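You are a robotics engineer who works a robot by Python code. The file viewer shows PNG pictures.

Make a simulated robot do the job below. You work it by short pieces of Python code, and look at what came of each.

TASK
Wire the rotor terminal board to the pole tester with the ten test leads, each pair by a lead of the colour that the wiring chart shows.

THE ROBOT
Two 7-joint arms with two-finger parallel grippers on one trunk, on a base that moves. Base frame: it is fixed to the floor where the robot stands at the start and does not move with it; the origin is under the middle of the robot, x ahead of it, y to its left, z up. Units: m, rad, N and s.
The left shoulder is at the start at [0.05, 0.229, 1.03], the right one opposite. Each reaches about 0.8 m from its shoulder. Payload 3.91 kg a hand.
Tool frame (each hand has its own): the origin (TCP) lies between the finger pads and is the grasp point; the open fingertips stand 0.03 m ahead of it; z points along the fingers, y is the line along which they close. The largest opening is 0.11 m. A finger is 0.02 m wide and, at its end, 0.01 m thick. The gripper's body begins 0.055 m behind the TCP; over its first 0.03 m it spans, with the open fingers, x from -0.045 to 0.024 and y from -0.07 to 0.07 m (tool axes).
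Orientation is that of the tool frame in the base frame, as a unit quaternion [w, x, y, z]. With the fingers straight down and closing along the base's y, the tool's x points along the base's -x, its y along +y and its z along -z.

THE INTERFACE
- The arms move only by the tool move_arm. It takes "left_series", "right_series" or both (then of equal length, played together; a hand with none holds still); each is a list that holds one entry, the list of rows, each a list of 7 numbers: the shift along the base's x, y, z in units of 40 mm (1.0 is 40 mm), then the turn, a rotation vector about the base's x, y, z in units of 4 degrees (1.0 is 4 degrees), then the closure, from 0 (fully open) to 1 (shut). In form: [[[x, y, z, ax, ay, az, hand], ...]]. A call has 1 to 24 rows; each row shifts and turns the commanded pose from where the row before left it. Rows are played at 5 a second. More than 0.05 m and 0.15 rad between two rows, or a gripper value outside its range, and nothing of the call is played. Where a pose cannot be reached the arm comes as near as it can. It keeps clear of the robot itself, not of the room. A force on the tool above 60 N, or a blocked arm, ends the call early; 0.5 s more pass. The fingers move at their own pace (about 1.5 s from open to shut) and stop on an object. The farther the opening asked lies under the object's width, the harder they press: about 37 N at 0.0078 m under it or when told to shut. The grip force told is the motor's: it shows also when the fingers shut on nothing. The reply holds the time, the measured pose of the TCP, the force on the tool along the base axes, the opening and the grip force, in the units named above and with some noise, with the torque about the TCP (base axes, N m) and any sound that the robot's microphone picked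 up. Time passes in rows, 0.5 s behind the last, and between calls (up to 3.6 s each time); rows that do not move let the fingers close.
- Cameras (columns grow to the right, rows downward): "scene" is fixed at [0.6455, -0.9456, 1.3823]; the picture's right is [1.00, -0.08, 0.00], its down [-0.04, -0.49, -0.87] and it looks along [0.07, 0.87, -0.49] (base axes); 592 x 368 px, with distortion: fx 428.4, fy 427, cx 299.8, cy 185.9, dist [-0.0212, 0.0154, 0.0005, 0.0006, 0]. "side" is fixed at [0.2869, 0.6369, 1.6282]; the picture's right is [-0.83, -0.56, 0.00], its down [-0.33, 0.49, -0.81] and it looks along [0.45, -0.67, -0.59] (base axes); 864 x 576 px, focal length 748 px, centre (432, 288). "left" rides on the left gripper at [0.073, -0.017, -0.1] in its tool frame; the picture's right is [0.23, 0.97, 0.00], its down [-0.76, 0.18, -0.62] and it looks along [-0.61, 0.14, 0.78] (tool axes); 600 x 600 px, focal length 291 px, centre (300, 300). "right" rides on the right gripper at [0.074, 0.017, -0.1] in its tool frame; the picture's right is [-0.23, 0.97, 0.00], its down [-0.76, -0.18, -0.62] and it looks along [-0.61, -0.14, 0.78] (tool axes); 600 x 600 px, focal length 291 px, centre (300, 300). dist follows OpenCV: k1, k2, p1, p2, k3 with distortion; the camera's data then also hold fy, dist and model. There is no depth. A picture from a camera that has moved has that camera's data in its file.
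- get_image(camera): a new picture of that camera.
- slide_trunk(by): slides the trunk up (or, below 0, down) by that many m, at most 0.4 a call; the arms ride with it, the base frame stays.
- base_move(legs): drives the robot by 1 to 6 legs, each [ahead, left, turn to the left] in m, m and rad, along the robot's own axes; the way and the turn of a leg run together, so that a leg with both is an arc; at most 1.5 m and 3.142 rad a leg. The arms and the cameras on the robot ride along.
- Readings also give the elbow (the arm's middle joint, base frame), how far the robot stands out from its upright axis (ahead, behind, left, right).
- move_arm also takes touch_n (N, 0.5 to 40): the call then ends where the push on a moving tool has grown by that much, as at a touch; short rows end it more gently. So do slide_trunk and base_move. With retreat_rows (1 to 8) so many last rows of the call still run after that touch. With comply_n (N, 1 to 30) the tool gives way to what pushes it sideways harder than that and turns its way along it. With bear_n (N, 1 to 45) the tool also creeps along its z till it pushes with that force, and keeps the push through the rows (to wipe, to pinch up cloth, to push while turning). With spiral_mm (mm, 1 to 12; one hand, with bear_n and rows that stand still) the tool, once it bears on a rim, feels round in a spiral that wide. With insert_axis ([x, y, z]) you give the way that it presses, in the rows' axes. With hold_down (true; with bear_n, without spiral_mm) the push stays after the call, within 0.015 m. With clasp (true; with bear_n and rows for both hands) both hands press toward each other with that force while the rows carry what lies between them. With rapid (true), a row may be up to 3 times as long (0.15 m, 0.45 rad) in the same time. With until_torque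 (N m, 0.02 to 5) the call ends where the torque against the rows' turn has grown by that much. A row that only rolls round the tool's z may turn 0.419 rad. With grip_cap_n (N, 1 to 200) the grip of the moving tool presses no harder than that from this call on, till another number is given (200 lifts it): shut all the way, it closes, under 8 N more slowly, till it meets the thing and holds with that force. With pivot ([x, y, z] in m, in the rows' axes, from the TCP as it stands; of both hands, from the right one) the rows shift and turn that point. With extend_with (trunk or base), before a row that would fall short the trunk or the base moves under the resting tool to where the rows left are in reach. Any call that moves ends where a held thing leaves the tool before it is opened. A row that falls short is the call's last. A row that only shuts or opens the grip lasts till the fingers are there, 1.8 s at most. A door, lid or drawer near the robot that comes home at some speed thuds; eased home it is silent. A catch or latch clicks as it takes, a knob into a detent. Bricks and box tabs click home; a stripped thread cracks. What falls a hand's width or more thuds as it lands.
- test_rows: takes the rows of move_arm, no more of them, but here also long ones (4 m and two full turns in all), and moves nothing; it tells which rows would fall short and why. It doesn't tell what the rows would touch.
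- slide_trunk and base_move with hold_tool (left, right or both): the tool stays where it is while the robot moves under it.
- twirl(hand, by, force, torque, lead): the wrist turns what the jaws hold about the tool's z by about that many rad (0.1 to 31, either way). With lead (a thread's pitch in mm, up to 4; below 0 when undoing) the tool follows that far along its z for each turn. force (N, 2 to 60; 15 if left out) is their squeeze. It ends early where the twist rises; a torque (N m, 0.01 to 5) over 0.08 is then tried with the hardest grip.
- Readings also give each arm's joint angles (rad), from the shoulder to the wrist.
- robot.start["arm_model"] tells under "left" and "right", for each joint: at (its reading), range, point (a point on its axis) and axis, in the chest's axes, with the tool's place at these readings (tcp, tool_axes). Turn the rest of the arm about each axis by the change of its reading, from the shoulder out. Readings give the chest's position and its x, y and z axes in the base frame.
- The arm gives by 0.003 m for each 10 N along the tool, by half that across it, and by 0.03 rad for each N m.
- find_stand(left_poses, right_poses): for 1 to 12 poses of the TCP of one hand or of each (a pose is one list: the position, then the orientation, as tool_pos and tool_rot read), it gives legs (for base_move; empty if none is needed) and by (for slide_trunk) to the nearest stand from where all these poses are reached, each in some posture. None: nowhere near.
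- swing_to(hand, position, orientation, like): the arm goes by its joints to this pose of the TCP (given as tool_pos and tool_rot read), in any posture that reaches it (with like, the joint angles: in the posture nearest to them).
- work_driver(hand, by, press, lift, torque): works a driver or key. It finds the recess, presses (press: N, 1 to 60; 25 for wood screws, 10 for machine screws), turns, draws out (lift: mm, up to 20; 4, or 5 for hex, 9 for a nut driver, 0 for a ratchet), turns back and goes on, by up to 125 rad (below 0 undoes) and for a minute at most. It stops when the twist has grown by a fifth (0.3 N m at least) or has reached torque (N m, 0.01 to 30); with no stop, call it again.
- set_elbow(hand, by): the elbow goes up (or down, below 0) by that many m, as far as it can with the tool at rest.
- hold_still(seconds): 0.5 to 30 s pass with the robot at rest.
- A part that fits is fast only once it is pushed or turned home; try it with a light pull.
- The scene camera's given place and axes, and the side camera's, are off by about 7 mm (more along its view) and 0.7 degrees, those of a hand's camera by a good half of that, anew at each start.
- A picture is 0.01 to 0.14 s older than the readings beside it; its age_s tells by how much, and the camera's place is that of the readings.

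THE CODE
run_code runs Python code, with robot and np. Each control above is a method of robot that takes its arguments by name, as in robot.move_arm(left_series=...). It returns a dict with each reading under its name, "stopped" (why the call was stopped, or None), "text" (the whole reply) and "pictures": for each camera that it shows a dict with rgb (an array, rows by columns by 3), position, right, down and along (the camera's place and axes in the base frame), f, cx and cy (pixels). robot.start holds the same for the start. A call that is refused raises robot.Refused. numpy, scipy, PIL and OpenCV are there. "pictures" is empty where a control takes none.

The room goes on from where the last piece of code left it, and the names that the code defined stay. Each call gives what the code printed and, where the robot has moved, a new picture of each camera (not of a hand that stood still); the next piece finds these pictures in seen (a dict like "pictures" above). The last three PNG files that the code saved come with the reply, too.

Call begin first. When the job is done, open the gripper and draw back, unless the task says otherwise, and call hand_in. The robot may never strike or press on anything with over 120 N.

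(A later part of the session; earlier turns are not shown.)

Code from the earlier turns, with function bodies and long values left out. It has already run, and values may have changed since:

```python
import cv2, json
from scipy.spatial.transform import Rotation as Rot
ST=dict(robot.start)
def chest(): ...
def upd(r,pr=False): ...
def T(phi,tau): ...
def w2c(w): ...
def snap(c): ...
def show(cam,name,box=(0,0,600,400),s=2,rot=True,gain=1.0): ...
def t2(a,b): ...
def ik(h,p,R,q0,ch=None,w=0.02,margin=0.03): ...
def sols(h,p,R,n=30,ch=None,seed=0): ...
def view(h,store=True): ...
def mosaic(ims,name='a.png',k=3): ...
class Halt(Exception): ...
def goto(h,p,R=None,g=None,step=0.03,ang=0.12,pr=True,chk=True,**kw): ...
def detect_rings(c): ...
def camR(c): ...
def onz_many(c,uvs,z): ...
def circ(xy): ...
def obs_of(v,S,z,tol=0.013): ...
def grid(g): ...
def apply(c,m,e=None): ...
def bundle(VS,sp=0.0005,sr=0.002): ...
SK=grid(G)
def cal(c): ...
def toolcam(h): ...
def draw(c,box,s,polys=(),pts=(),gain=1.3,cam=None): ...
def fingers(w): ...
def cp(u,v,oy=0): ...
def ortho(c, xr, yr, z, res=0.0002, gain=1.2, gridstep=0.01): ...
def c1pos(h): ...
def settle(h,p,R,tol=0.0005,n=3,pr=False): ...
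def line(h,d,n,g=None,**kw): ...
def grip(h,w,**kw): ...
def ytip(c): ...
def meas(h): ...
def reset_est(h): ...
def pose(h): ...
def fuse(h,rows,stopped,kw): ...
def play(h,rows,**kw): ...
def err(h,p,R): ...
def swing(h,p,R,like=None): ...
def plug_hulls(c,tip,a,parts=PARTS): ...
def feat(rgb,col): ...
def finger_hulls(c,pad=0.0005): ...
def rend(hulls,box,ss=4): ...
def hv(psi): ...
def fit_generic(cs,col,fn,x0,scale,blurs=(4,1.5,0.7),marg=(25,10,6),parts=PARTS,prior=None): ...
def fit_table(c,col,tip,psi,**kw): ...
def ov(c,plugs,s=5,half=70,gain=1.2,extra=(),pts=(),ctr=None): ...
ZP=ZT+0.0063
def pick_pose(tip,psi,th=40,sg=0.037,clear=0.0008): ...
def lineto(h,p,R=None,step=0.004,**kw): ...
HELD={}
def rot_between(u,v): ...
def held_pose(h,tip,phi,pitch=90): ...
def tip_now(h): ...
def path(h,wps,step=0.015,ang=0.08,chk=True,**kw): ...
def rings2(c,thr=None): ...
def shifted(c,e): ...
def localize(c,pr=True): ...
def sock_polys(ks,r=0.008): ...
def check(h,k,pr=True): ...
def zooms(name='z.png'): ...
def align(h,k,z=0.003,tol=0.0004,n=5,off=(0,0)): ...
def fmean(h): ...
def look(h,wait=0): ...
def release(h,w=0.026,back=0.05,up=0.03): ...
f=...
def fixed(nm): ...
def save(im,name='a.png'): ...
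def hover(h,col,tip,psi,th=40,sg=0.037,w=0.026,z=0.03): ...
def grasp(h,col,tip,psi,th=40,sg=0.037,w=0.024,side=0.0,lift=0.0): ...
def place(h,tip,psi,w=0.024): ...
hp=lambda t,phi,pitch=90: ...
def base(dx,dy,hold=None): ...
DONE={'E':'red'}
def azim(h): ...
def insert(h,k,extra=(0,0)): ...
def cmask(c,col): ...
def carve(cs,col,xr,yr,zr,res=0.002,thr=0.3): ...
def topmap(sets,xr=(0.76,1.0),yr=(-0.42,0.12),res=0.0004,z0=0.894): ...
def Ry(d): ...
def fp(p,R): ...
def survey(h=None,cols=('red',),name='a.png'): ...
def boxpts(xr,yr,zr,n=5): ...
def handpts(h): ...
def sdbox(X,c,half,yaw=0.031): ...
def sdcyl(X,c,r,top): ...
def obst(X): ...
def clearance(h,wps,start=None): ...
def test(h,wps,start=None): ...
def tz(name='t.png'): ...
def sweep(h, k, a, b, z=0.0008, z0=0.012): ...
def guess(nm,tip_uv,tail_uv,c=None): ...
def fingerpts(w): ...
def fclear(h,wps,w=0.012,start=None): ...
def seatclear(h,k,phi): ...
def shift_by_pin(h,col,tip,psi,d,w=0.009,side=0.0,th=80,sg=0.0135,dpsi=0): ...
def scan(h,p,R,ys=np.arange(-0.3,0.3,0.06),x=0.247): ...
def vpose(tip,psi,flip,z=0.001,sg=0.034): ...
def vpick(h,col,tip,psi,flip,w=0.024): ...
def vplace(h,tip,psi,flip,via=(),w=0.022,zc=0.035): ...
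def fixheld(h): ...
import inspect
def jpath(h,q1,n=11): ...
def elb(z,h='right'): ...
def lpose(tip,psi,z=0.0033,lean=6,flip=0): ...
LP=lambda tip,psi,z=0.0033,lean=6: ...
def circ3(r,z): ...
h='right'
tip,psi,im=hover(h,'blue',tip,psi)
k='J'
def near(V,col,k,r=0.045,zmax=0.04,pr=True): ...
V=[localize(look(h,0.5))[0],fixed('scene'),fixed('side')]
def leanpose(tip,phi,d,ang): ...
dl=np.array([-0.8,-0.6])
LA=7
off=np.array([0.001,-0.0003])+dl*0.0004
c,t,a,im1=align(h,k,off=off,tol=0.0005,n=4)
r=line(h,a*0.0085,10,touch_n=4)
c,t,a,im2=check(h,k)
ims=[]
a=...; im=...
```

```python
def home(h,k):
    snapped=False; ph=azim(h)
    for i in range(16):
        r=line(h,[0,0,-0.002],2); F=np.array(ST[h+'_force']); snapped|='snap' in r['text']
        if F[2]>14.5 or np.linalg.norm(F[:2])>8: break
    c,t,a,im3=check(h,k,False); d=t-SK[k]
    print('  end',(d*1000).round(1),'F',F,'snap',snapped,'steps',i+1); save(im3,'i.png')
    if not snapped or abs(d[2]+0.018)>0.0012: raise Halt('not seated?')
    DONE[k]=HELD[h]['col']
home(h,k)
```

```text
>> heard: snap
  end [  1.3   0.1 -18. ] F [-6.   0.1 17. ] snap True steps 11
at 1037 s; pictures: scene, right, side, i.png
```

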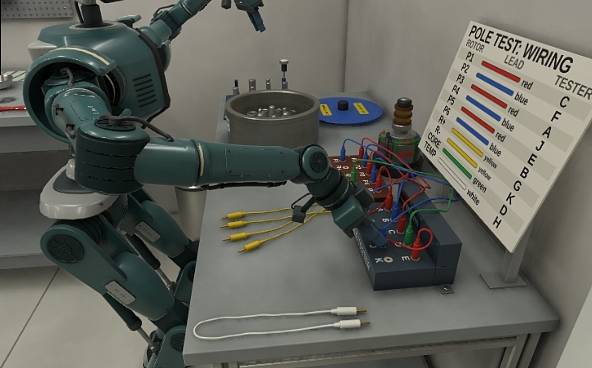

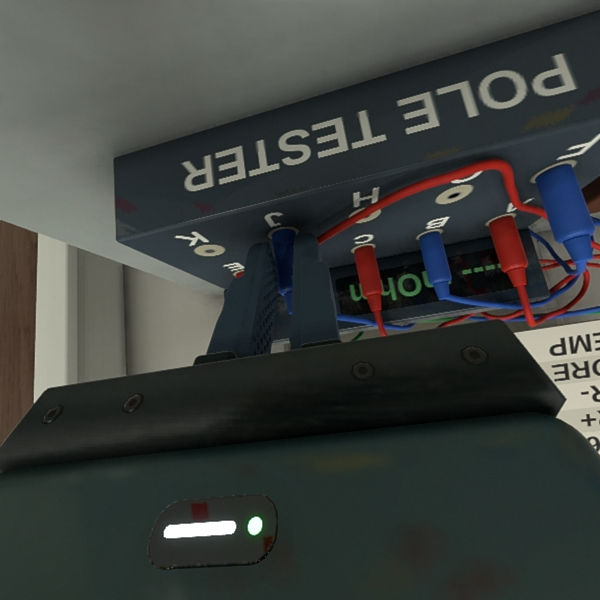

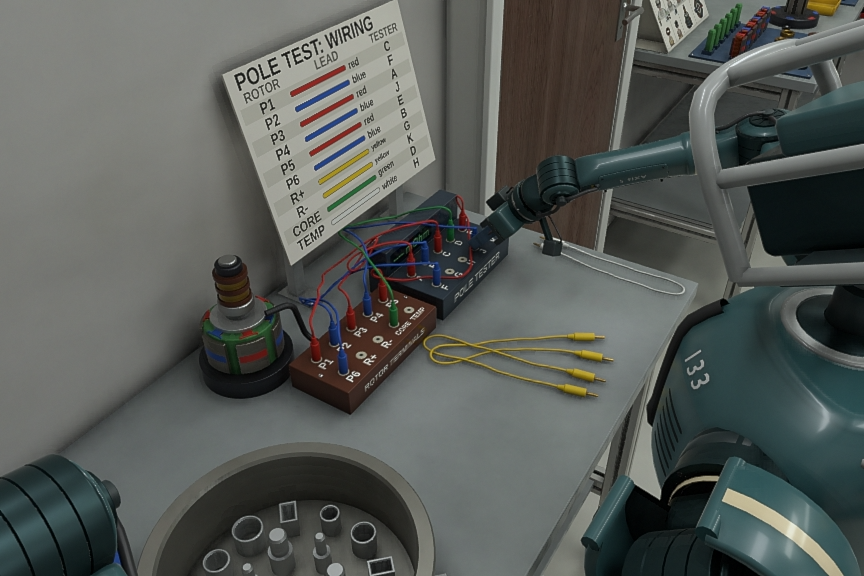

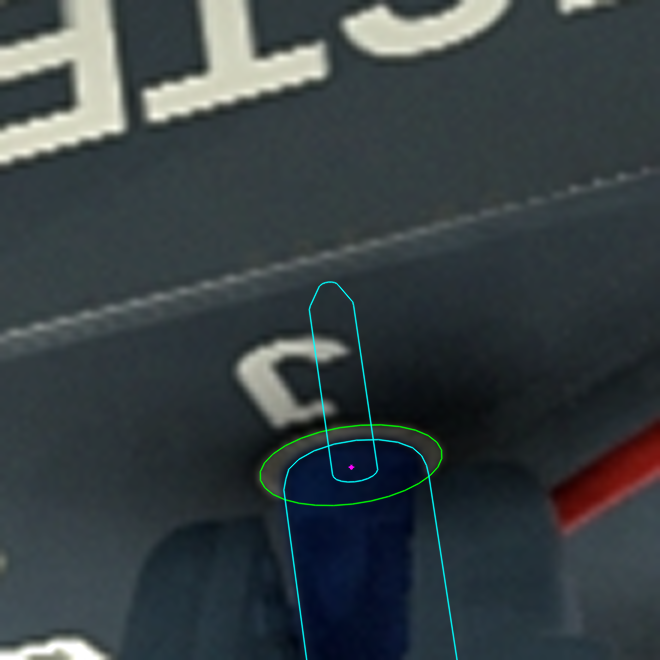

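```python
release(h,up=0.05)
V=[localize(look(h,0.5))[0],fixed('scene'),fixed('side')]; X=near(V,'red','H',r=0.06,zmax=0.03)
path(h,[(np.array([0.70,-0.30,1.06]),T(-50,5))],step=0.03,ang=0.12)
c=fixed('scene'); w1=guess('scene',(366.5,310.5),(331,311),c); w2=guess('scene',(370.5,323),(331,325),c)
for g in (w1,w2):
    print(fit_table(c,'white',*g))
p,R=pick_pose(*w1); scan(h,p,R,ys=np.arange(-0.24,0.07,0.06))
```

```text
unloaded [-0.9, 2.2, 0.1]
loc ['G', 'K'] d mm [ 0.6 -0.5  0.1] deg [-0.15 -0.02  0.08] rms px 0.12
   [ 24. -60.  19.] 33 [4. 1. 4.]
   [ 18. -52.  16.] 8 [5. 1. 4.]
   [ -6. -19.  11.] 60 [5. 1. 7.]
   [-12. -12.  10.] 66 [5. 1. 9.]
   [-16.  -3.   9.] 65 [5. 1. 9.]
   [-22.   4.   9.] 55 [5. 1. 8.]
   [-27.  13.   8.] 68 [ 7.  1. 12.]
   [-30.  21.   8.] 102 [ 9.  1. 13.]
   [-32.  29.   8.] 98 [10.  1. 13.]
   [-30.  36.   5.] 62 [8. 1. 8.]
   [-28.  45.   3.] 28 [4. 1. 5.]
   [-22.  53.   2.] 20 [6. 1. 2.]
   [-15.  60.   1.] 7 [3. 1. 1.]
   [17. 77.  2.] 19 [3. 1. 3.]
G gap to cable surface mm 21.6
H gap to cable surface mm 14.2
right at [ 0.7014 -0.3003  1.059 ] q [2.019, 1.134, -1.82, 1.74, -1.45, 1.686, -1.686] F [-0.7, 0.0, -0.9] w 0.026
guess [ 0.7972 -0.4423  0.8558] -3.969561542131707 0.059783353886007
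guess [ 0.7977 -0.47    0.8558] -1.2870359198049557 0.06461656036750801
(array([ 0.7962, -0.4991,  0.8558]), np.float64(-40.13502990081267), 0.6572657823562622)
(array([ 0.772 , -0.4931,  0.8558]), np.float64(-1.5292950645508787), 0.2944331765174866)
-0.24 A None B None
-0.18 A None B None
-0.12 A None B None
-0.06 A None B None
0.0 A None B None
0.06 A None B None
at 1046 s; pictures: scene, right, side
```

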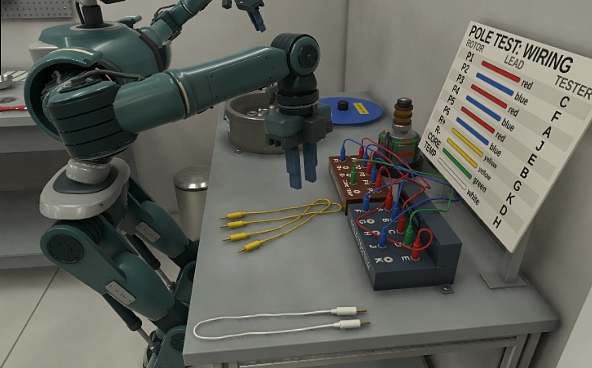

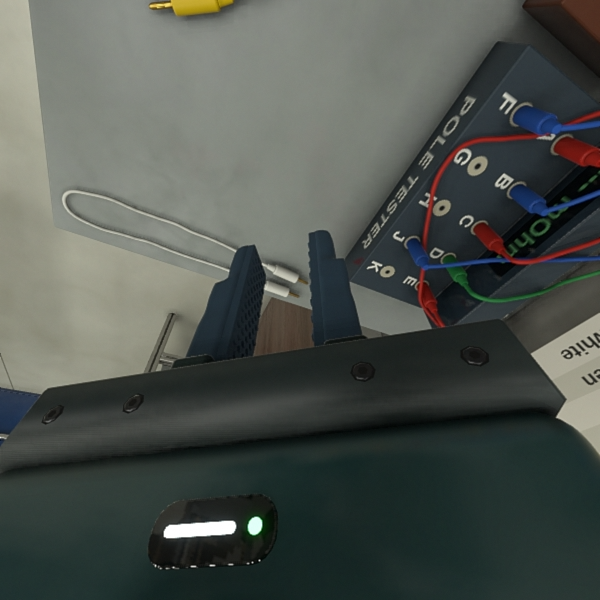

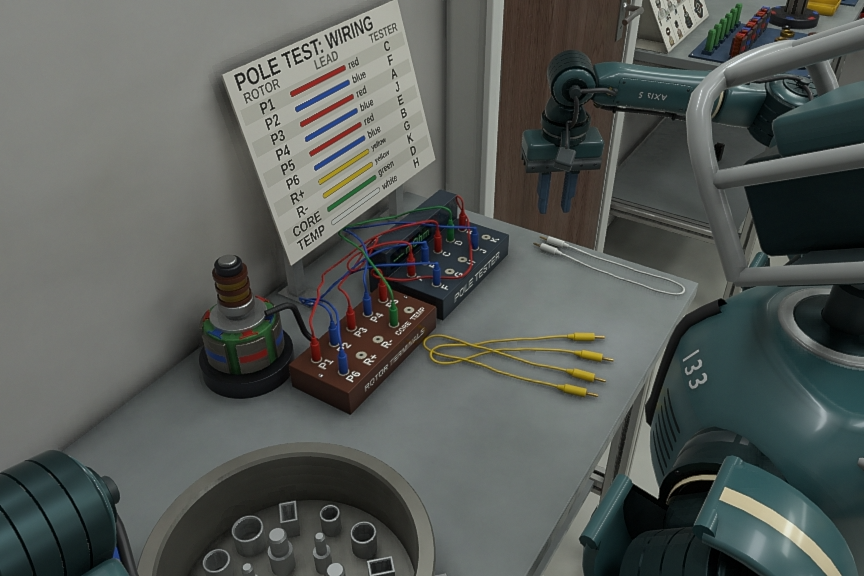

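```python
p,R=pick_pose(*w2)
for y in (-0.12,-0.06,0.0,0.06):
    s=sols(h,p,R,16,ch=(np.array([0.247,y,1.149]),np.eye(3))); print(y,[(round(float(a),2),b.round(2).tolist(),round(float(e[2]),2)) for a,b,e in s[:5]])
print(test(h,[(np.array([0.70,-0.38,1.04]),T(-110,-20)),(p+[0,0,0.08],R),(p,R)]))
```

```text
-0.12 [(0.48, [0.39, 1.23, -0.73, 2.03, 0.43, -0.84, -2.12], 1.05), (0.48, [0.22, 1.14, -0.5, 2.03, 0.44, -0.89, -2.26], 1.02), (0.48, [0.12, 1.02, -0.33, 2.03, 0.46, -0.95, -2.4], 0.99), (0.48, [0.77, 1.31, -1.19, 2.03, 0.38, -0.79, -1.94], 1.08), (0.12, [0.32, -0.28, 0.64, 2.03, 0.11, -1.42, 2.45], 0.87)]
-0.06 [(0.58, [0.19, 1.31, -0.51, 1.93, 0.57, -0.68, -2.27], 1.06), (0.58, [0.65, 1.41, -1.06, 1.93, 0.5, -0.6, -2.07], 1.1), (0.58, [0.21, 1.32, -0.55, 1.93, 0.57, -0.67, -2.25], 1.07), (0.58, [0.04, 1.2, -0.29, 1.93, 0.61, -0.74, -2.43], 1.03), (0.25, [0.39, -0.15, 0.76, 1.93, 0.22, -1.46, 2.39], 0.87)]
0.0 [(0.69, [0.4, 1.46, -0.81, 1.8, 0.72, -0.44, -2.31], 1.11), (0.52, [0.02, 1.37, -0.34, 1.8, 0.79, -0.52, -2.48], 1.08), (0.46, [0.01, 0.63, 0.32, 1.8, -2.41, 1.08, -0.11], 0.9), (0.37, [0.47, -0.03, 0.89, 1.8, 0.28, -1.5, 2.29], 0.88), (0.29, [-0.86, 1.83, 0.21, 1.8, 0.2, -0.29, -1.49], 1.19)]
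0.06 [(0.73, [-0.07, 0.93, 0.24, 1.62, -2.13, 0.85, -0.1], 0.97), (0.55, [0.44, 0.18, 0.86, 1.62, 0.43, -1.46, 2.33], 0.88), (0.42, [1.53, 0.02, 2.02, 1.62, -0.6, -1.35, 1.18], 1.13), (0.38, [-0.77, 1.88, 0.03, 1.62, -0.4, -0.1, -0.85], 1.2), (0.37, [-0.78, 1.84, 0.07, 1.62, -0.03, -0.09, -1.25], 1.19)]
every row is in reach
at 1046 s; pictures: scene, side
```

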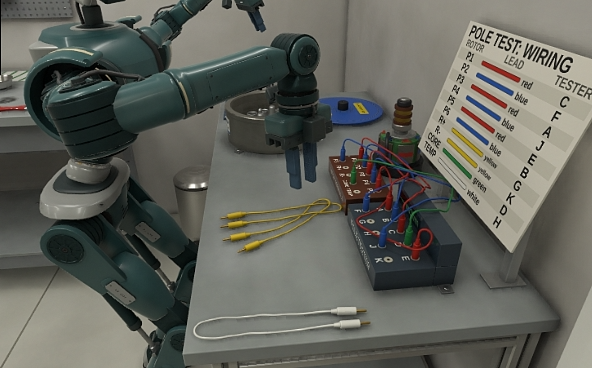

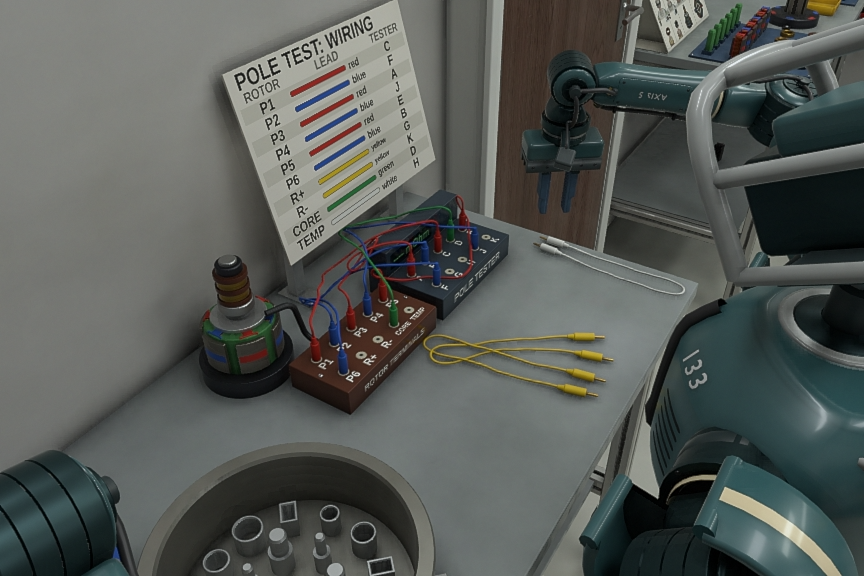

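```python
base(0,-0.122)
p,R=pick_pose(*w2)
W=[(np.array([0.70,-0.42,1.04]),T(-110,-20)),(p+[0,0,0.08],R)]
print(test(h,W+[(p,R)]))
path(h,W,step=0.03,ang=0.12); print(ST[h+'_elbow']); grip(h,0.05)
c=look(h,0.5); f1=fit_table(c,'white',*w1); f2=fit_table(c,'white',*w2); print(f1,f2)
save(ov(c,[(f2[0],hv(f2[1])),(f1[0],hv(f1[1]))],s=5,half=90),'i.png'); save((feat(c['rgb'],'white')*255).astype(np.uint8),'a.png')
```

```text
base [0.248, -0.0589, -0.003] chest [0.2462, -0.0582, 1.1466] R [ 0.7004 -0.4216  1.0581] L [0.6254 0.4917 1.1684] None
every row is in reach
right at [ 0.7469 -0.4683  0.9575] q [1.616, 1.506, -1.843, 2.019, -2.347, 0.691, 0.93] F [-0.9, 0.0, -0.1] w 0.026
[0.336, -0.5947, 1.1442]
(array([ 0.7991, -0.4398,  0.8558]), np.float64(-3.353630178981834), 0.06823014467954636) (array([ 0.7997, -0.4666,  0.8558]), np.float64(0.6426100907120865), 0.046956006437540054)
at 1054 s; pictures: scene, right, left, side, i.png, a.png
```

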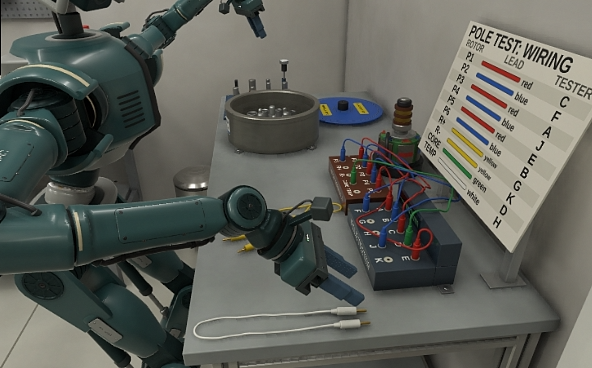

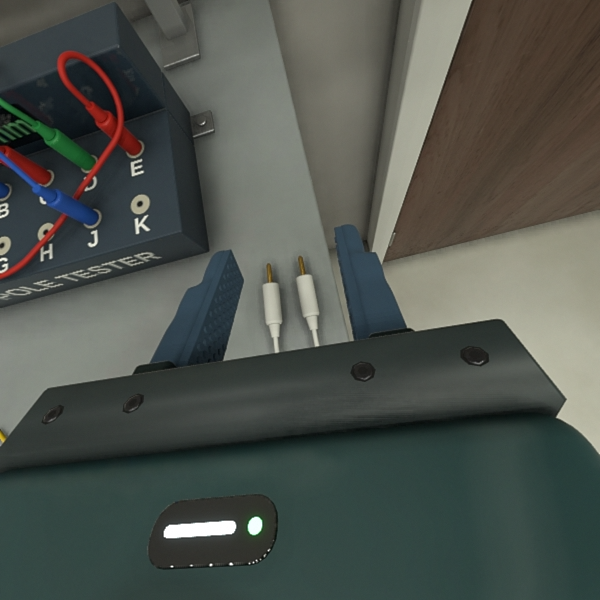

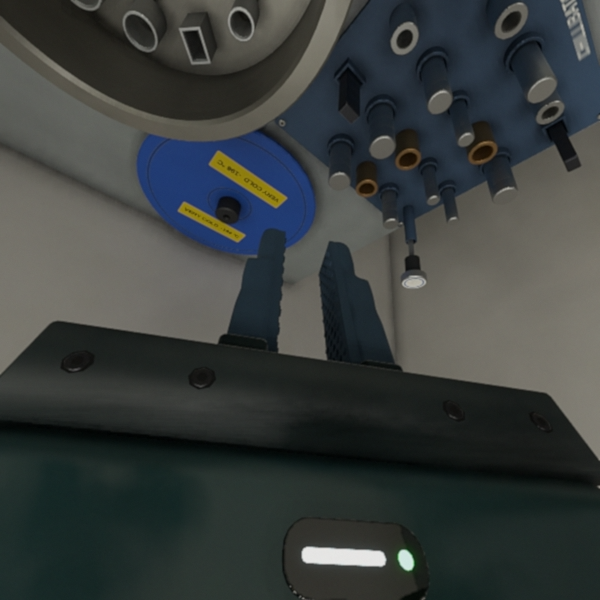

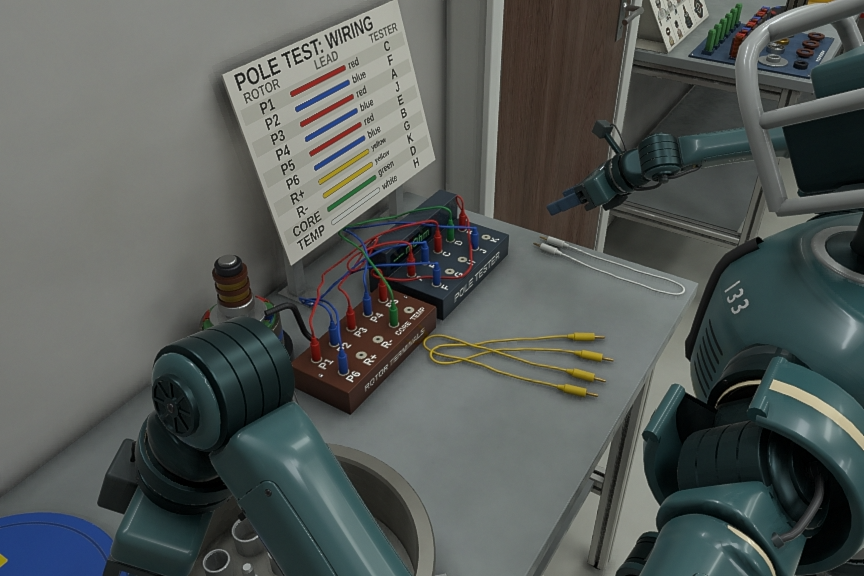

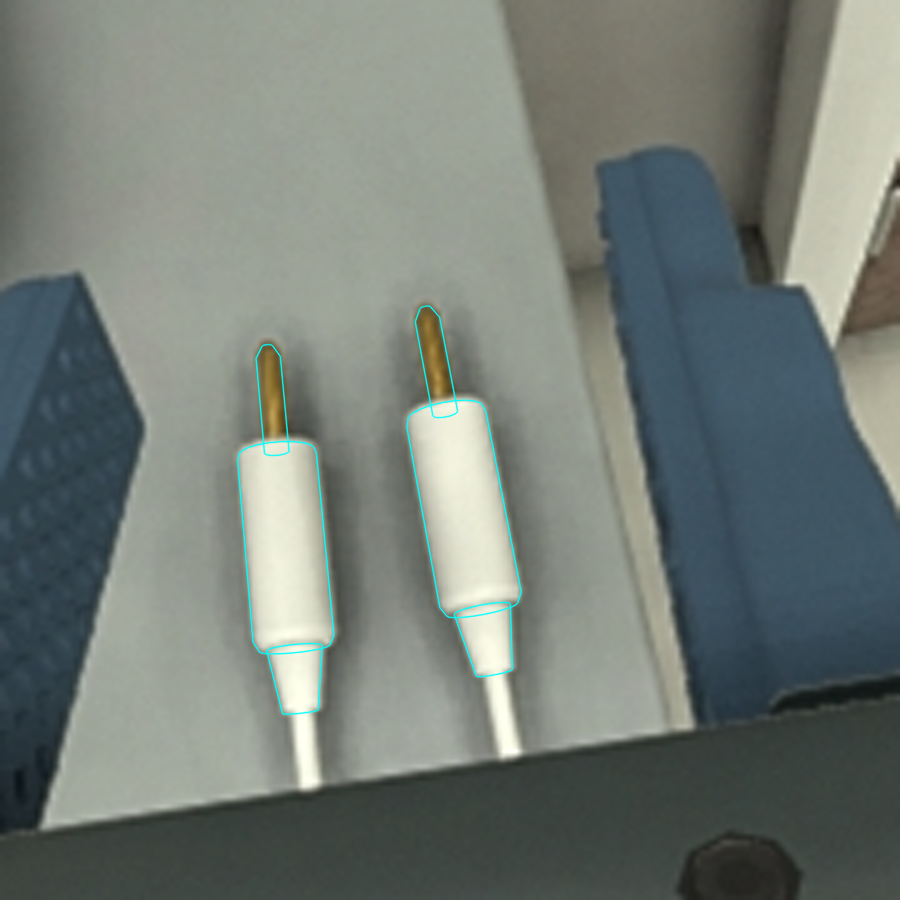

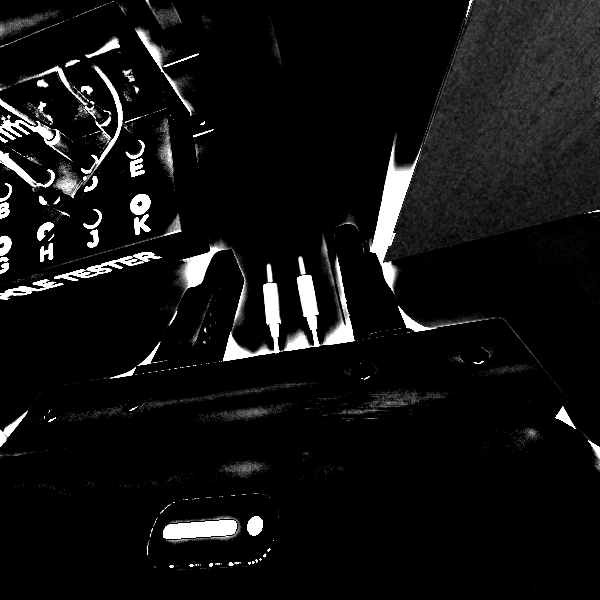

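```python
_feat0=feat
def feat(rgb,col):
    if col!='white' or rgb.shape[:2]!=(600,600): return _feat0(rgb,col)
    im=rgb.astype(np.float32); R,Gn,B=im[...,0],im[...,1],im[...,2]; S=R+Gn+B+30
    gold=np.clip(((np.minimum(R,Gn)-B)/S-0.05)/0.10,0,1); m=im.min(2)
    hi=np.percentile(m[225:335,262:325],95); lo=np.median(m[150:190,255:290])
    return np.maximum(np.clip((m-(lo+0.15*(hi-lo)))/(0.35*(hi-lo)+1),0,1),gold)
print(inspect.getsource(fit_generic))
tip,psi,im=hover(h,'white',f2[0],f2[1])
p,R=pick_pose(tip,psi); lineto(h,p+[0,0,0.016],R,step=0.008); grip(h,0.019)
c=look(h,0.5); f=fit_table(c,'white',tip,psi,blurs=(1.5,0.7),marg=(10,6)); print(f)
ft=cv2.resize((feat(c['rgb'],'white')[190:350,215:375]*255).astype(np.uint8),None,fx=4,fy=4)
save(np.hstack([im,ov(c,[(f[0],hv(f[1]))],s=4,half=80),np.dstack([ft]*3)]),'i.png')
```

```text
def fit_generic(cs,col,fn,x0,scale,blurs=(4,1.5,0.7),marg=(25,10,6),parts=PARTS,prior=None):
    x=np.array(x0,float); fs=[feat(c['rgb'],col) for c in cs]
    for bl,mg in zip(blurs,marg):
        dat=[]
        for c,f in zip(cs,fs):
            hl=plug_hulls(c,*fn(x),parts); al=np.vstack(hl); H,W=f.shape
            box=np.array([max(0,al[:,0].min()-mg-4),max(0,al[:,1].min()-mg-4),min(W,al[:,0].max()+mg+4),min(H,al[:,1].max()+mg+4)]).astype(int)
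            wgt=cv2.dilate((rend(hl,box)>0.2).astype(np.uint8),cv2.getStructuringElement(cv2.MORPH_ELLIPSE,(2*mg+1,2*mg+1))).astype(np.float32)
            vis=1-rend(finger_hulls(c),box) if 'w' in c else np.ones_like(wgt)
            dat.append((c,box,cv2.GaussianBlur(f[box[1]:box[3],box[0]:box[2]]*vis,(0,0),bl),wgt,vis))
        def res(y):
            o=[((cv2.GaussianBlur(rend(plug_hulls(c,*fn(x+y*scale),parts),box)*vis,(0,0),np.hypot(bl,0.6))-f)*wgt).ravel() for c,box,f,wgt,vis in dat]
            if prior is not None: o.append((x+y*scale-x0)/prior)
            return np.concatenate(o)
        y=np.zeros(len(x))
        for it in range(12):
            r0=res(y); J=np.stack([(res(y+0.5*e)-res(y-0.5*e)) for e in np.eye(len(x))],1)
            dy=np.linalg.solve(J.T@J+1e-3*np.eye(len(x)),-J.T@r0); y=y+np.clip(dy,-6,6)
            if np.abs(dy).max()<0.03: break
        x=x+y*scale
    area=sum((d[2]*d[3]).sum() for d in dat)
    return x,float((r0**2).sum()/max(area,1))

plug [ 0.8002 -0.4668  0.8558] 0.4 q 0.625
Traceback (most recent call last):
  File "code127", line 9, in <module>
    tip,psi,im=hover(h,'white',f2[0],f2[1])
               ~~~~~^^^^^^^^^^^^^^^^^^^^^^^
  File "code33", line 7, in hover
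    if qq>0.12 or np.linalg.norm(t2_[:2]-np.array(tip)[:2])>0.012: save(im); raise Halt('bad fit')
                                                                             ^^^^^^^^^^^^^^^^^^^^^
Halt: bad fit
at 1056 s; pictures: scene, right, side, a.png
```

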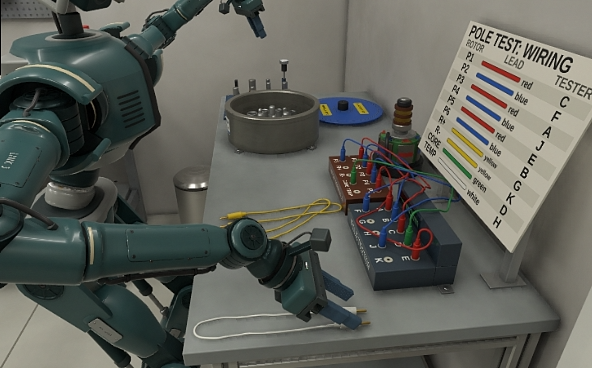

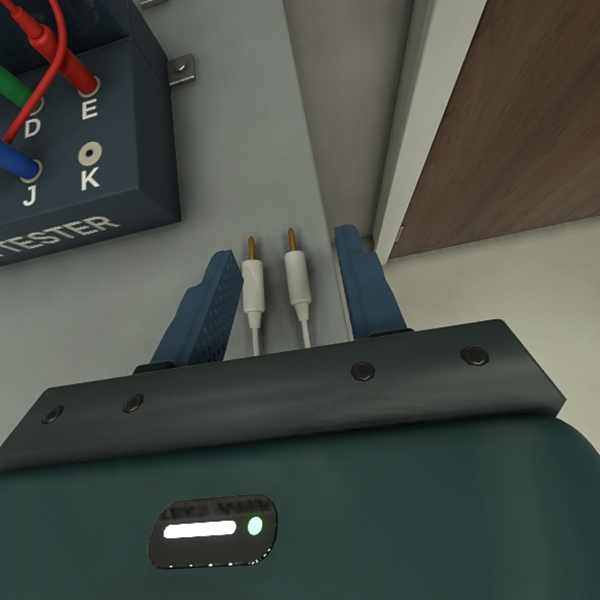

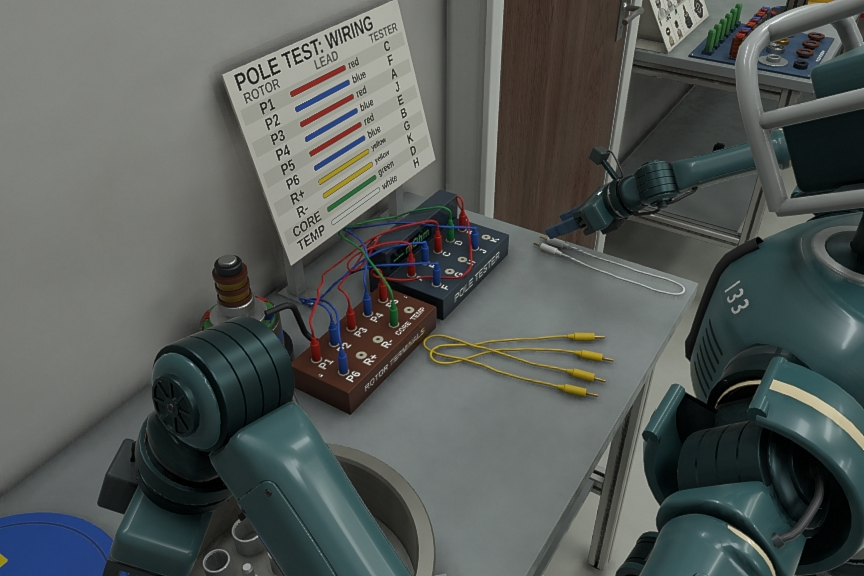

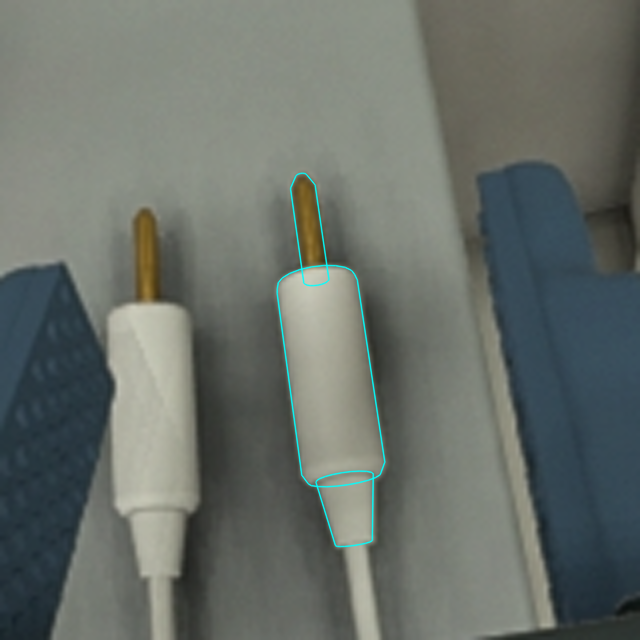

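```python
c=look(h); im=c['rgb'].astype(np.float32)
for nm,(x,y) in dict(plug=(297,275),plug2=(300,295),relief=(303,312),tablefar=(270,170),shadowL=(280,280),shadowR=(318,280),between=(275,320),ahead=(290,215)).items(): print(nm,im[y-2:y+3,x-2:x+3].reshape(-1,3).mean(0).round(0))
b=cv2.GaussianBlur(im,(0,0),0.8); S=b.sum(2)+30
f1_=np.clip(((b[...,0]-b[...,2])/S-0.008)/0.025,0,1); f2_=np.clip(((b[...,0]-b[...,1])/S+0.014)/0.012,0,1)
m=im.min(2); vis=1-(rend(finger_hulls(c,0.001),np.array([0,0,600,600]),1)>0).astype(np.float32)
bg=cv2.GaussianBlur(m*vis,(0,0),12)/(cv2.GaussianBlur(vis,(0,0),12)+1e-3); f3_=np.clip((m/bg-1.02)/0.08,0,1)*vis
save(np.hstack([cv2.resize((f[190:350,215:375]*255).astype(np.uint8),None,fx=4,fy=4) for f in(f1_,f2_,f3_)]),'a.png')
```

```text
plug [153. 153. 138.]
plug2 [142. 142. 128.]
relief [155. 156. 141.]
tablefar [130. 136. 126.]
shadowL [76. 78. 74.]
shadowR [92. 96. 90.]
between [82. 85. 80.]
ahead [127. 133. 123.]
code128:6: RuntimeWarning: divide by zero encountered in divide
  bg=cv2.GaussianBlur(m*vis,(0,0),12)/(cv2.GaussianBlur(vis,(0,0),12)+1e-3); f3_=np.clip((m/bg-1.02)/0.08,0,1)*vis
at 1056 s; pictures: a.png
```

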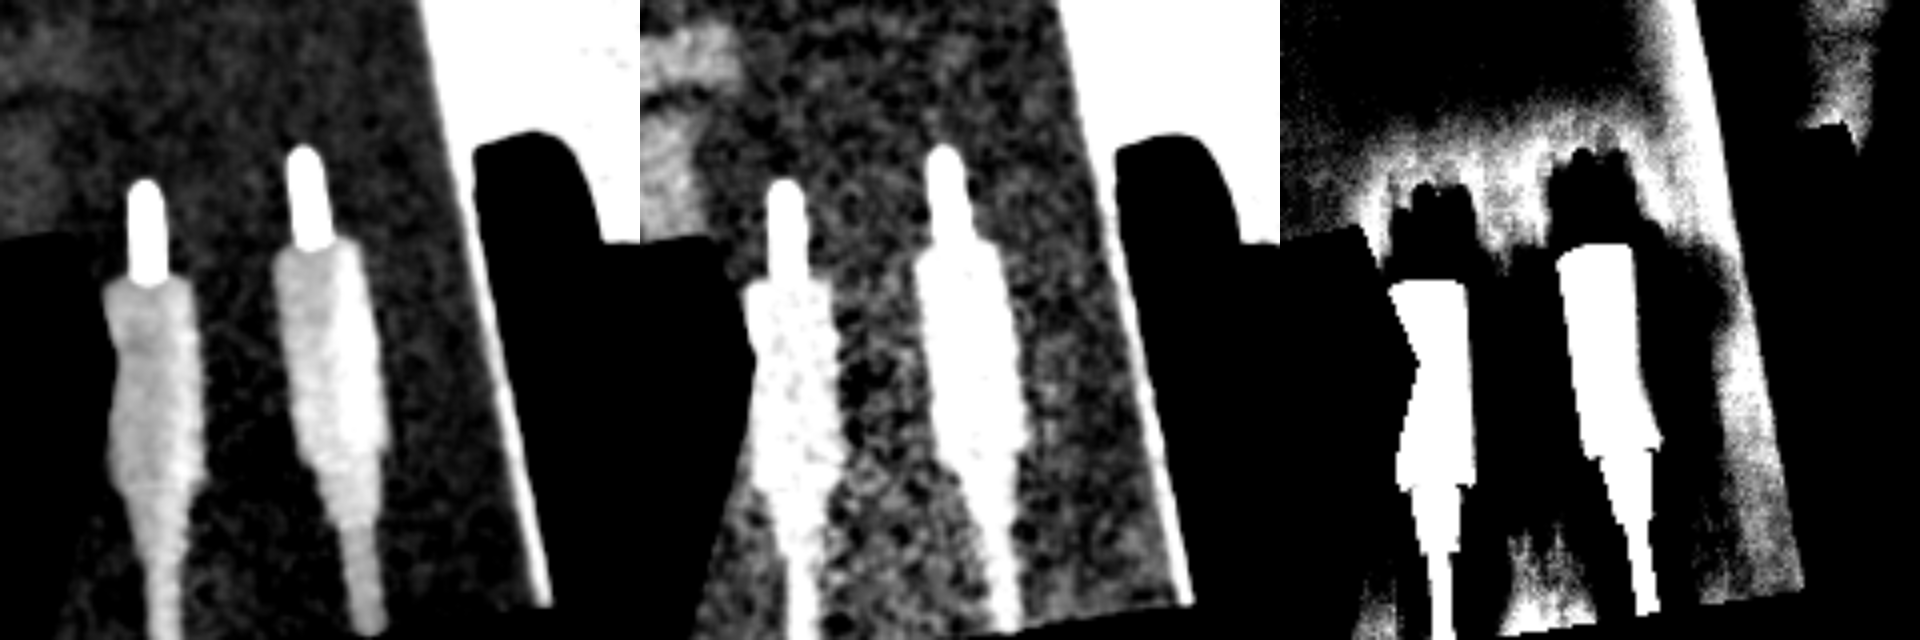

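```python
def feat(rgb,col):
    if col!='white' or rgb.shape[:2]!=(600,600): return _feat0(rgb,col)
    im=rgb.astype(np.float32); ch=(im[...,0]-im[...,2])/(im.sum(2)+30); ref=np.median(ch[160:195,255:290])
    return np.clip(cv2.GaussianBlur(np.clip((ch-ref-0.004)/0.010,-0.6,1.6),(0,0),0.6),0,1)
tip,psi,im=hover(h,'white',f2[0],f2[1])
p,R=pick_pose(tip,psi); lineto(h,p+[0,0,0.016],R,step=0.008); grip(h,0.019)
c=look(h,0.5); f=fit_table(c,'white',tip,psi,blurs=(1.5,0.7),marg=(10,6)); print(f,ST[h+'_gripper_width'])
ft=cv2.resize((feat(c['rgb'],'white')[190:350,215:375]*255).astype(np.uint8),None,fx=4,fy=4)
save(np.hstack([im,ov(c,[(f[0],hv(f[1]))],s=4,half=80),np.dstack([ft]*3)]),'i.png')
```

```text
plug [ 0.7998 -0.4668  0.8558] 0.4 q 0.077
(array([ 0.8017, -0.4675,  0.8558]), np.float64(-0.27641266678395504), 0.03500966355204582) 0.0185
at 1059 s; pictures: scene, right, side, i.png
```

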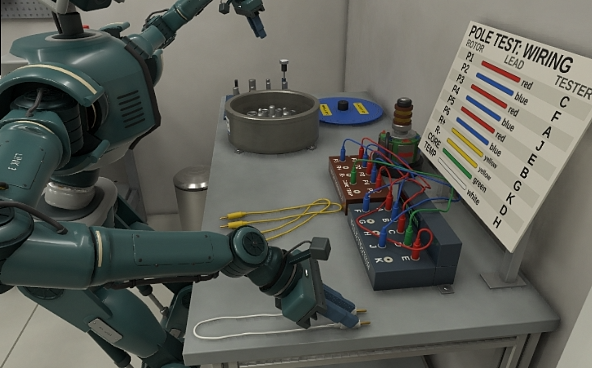

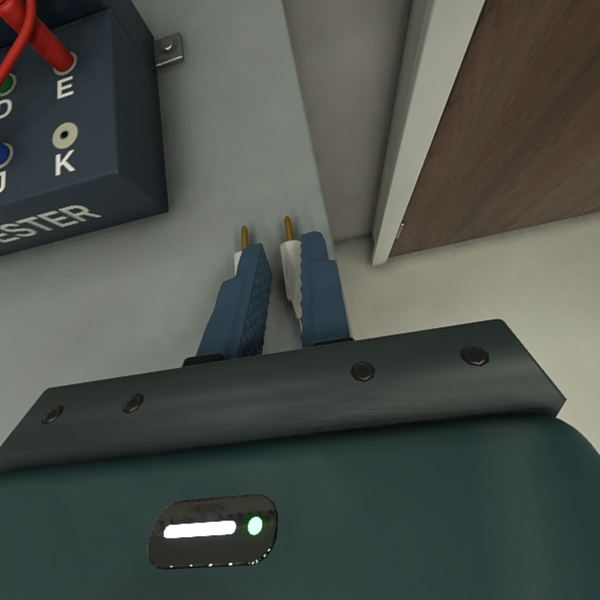

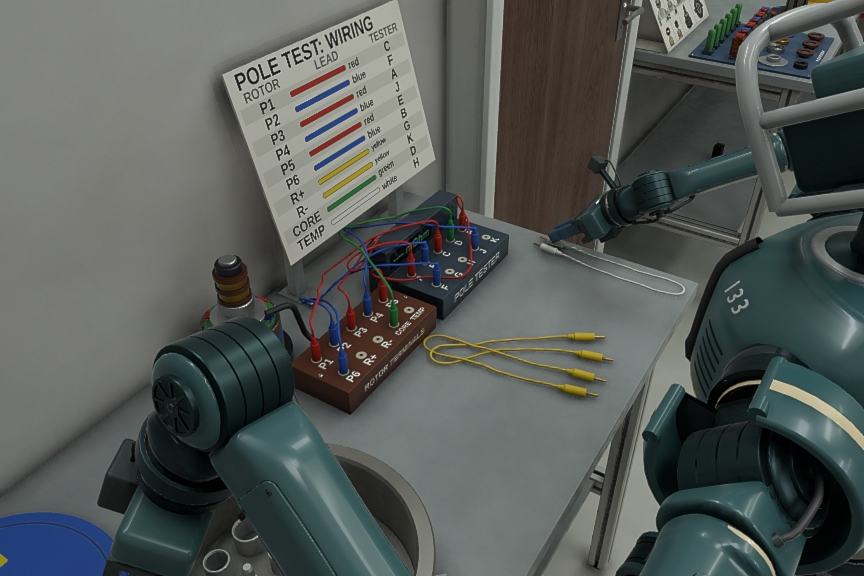

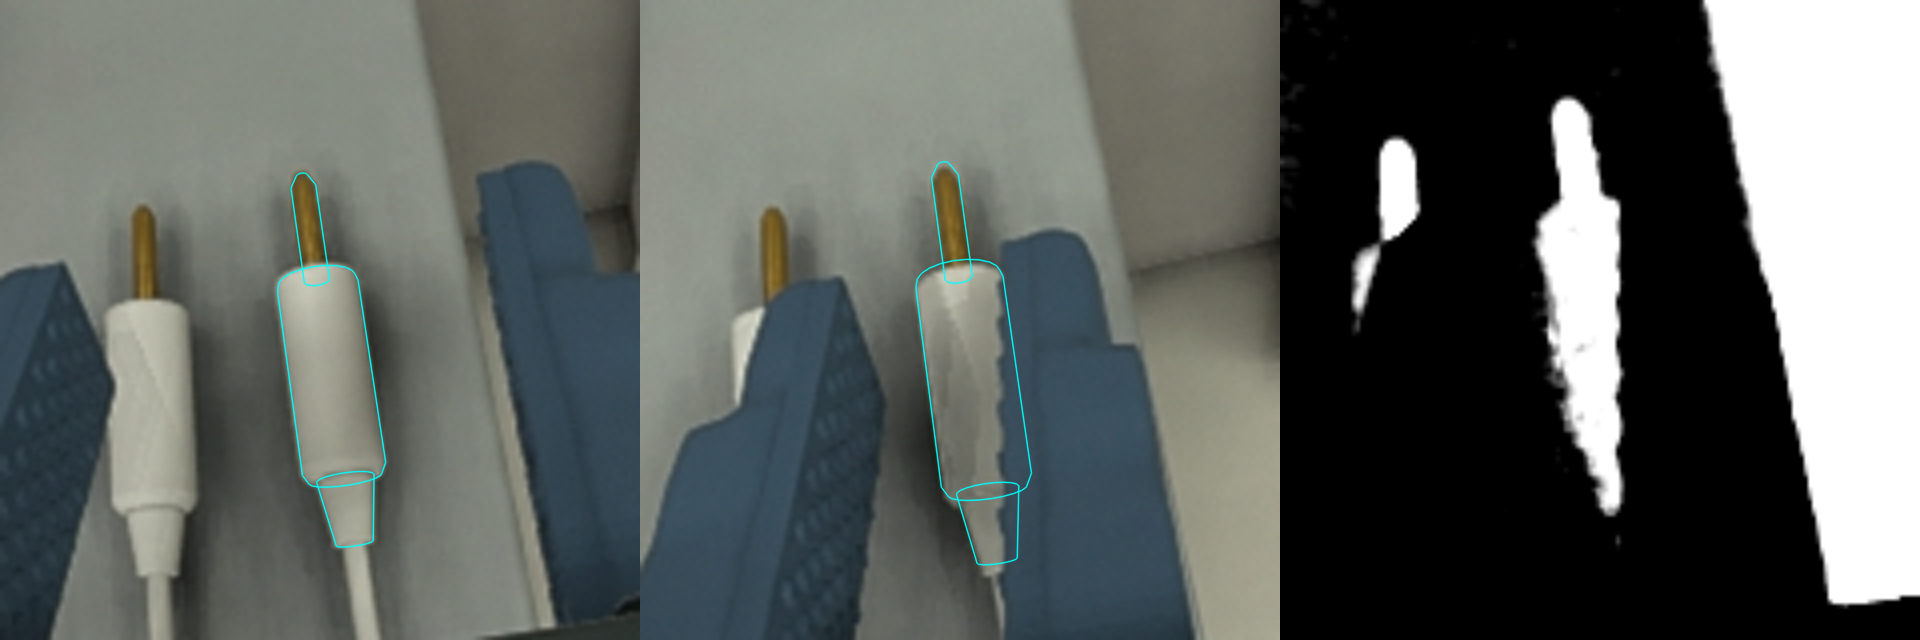

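```python
_ft0=fit_table
def pinfit(c,fn,x0,scale):
    im=c['rgb'].astype(np.float32); R,Gn,B=im[...,0],im[...,1],im[...,2]
    gold=np.clip(((np.minimum(R,Gn)-B)/(R+Gn+B+30)-0.05)/0.10,0,1)
    hl=plug_hulls(c,*fn(x0)); al=hl[0]; box=np.array([al[:,0].min()-14,al[:,1].min()-14,al[:,0].max()+14,al[:,1].max()+14]).astype(int)
    x=np.array(x0,float)
    for bl in (3,1.0):
        g=cv2.GaussianBlur(gold[box[1]:box[3],box[0]:box[2]],(0,0),bl)
        def res(y):
            hl=plug_hulls(c,*fn(x+y*scale)); return (cv2.GaussianBlur(rend(hl[:1],box)*(1-rend(hl[1:],box)),(0,0),np.hypot(bl,0.6))-g).ravel()
        y=np.zeros(len(x))
        for it in range(10):
            r0=res(y); J=np.stack([(res(y+0.5*e)-res(y-0.5*e)) for e in np.eye(len(x))],1); y=y+np.clip(np.linalg.solve(J.T@J+1e-3*np.eye(len(x)),-J.T@r0),-4,4)
        x=x+y*scale
    return x,float((r0**2).sum()/max(g.sum(),1))
def fit_table(c,col,tip,psi,**kw):
    if col!='white' or c.get('w',1)>0.03: return _ft0(c,col,tip,psi,**kw)
    if c['w']<0.0135: zt=c['tR'][:,2]; psi=np.degrees(np.arctan2(zt[1],zt[0]))
    x,q=pinfit(c,lambda x:(np.array([x[0],x[1],ZP]),hv(psi)),np.array(tip[:2]),np.array([0.0005,0.0005]))
    return np.array([x[0],x[1],ZP]),psi,q
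f=fit_table(c,'white',tip,psi); print(f)
im=grasp(h,'white',f[0],f[1],w=0.019,lift=0.05); fixheld(h); save(im,'i.png'); print(ST[h+'_joint angles'])
```

```text
(array([ 0.8007, -0.4675,  0.8558]), np.float64(0.4009072850575686), 0.02786404825747013)
held {'tip': array([0.018 , 0.0004, 0.0547]), 'a': array([0.6407, 0.0014, 0.7678]), 'col': 'white'} w 0.0114 q 0.028 c1 height 0.7 F [-0.5, 0.2, 2.7]
[1.497, 1.484, -1.824, 1.983, -2.449, 0.602, 0.991]
at 1064 s; pictures: scene, right, side, i.png
```

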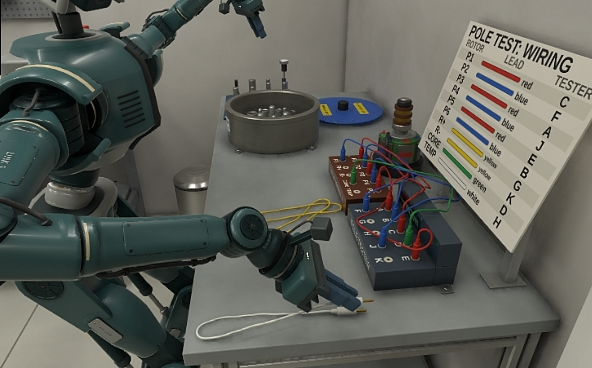

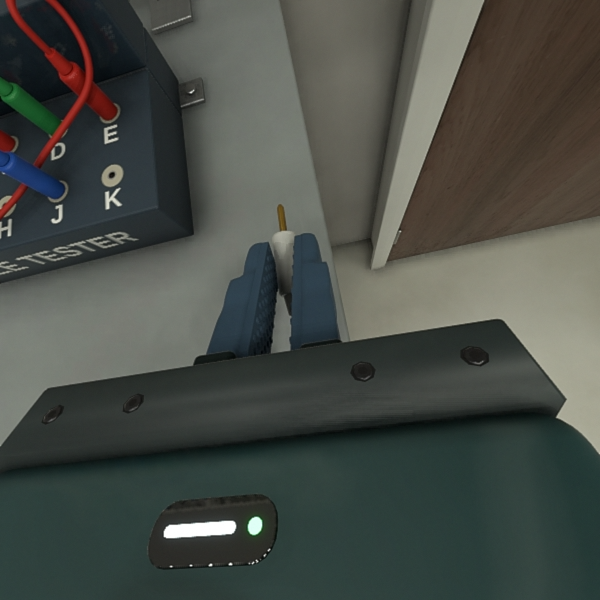

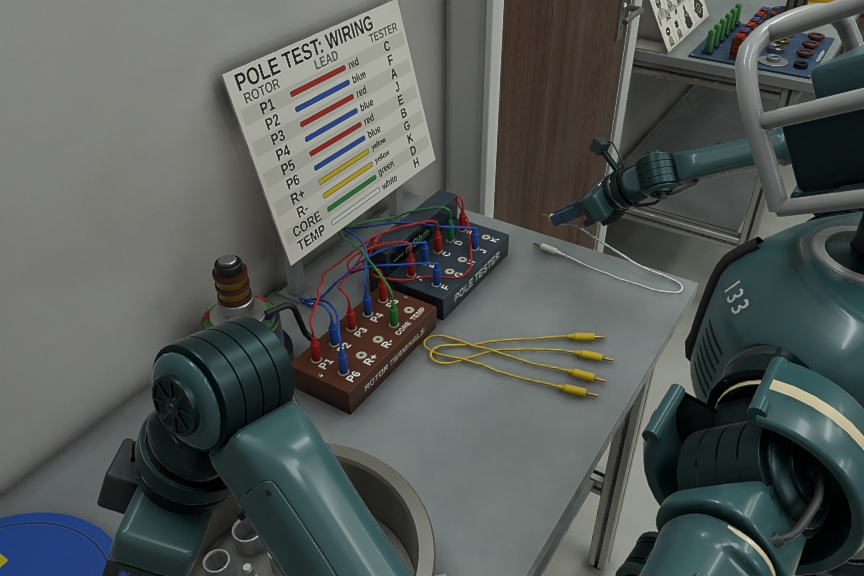

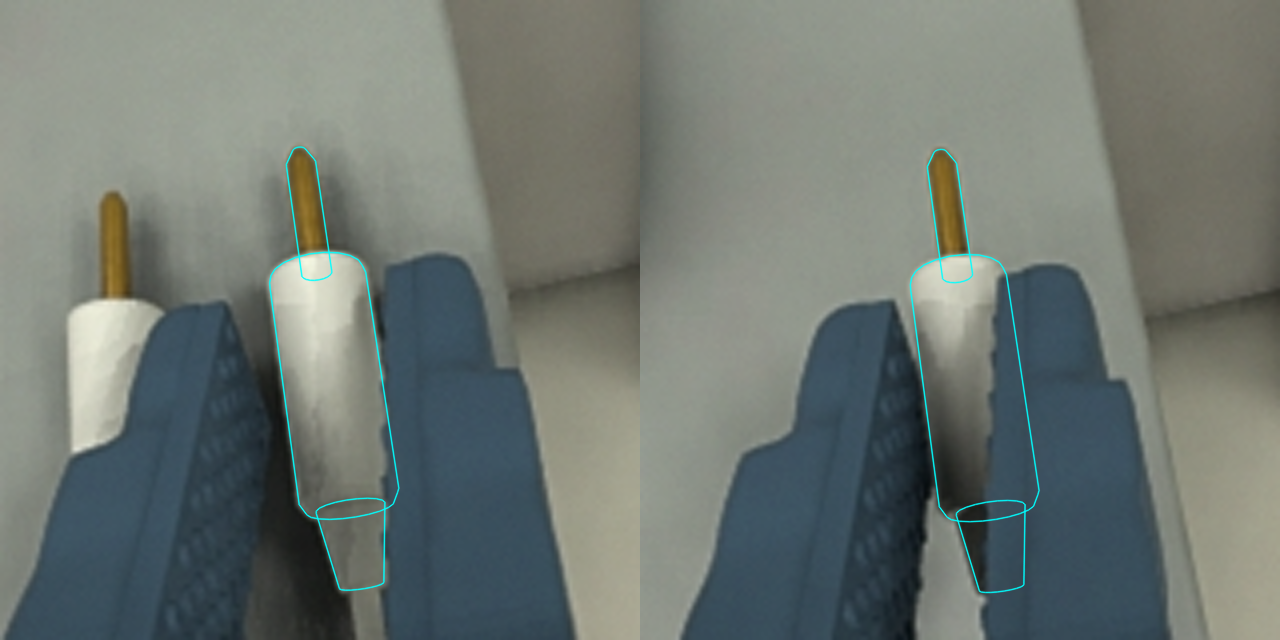

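```python
k='H'
for ph in (-10,0,10): print(ph,seatclear(h,k,ph))
W=[hp([0.78,-0.37,0.95],-175,5),hp([0.75,-0.28,0.99],-120,40),hp([0.77,-0.26,1.0],-55,75),hp(SK[k]+[-0.015,0,0.07],0)]
path(h,W,step=0.012); tz()
```

```text
-10 ((0.0116, 'J', 0), (0.0496, 'plugF', 0))
0 ((0.0099, 'J', 0), (0.0587, 'plugF', 0))
10 ((0.0072, 'J', 0), (0.0551, 'plugJ', 0))
right at [ 0.8154 -0.2761  1.0156] q [1.881, 0.85, -1.923, 1.855, -2.047, 1.058, -1.965] F [-0.9, 0.5, 0.0] w 0.011
at 1078 s; pictures: scene, right, side, t.png
```

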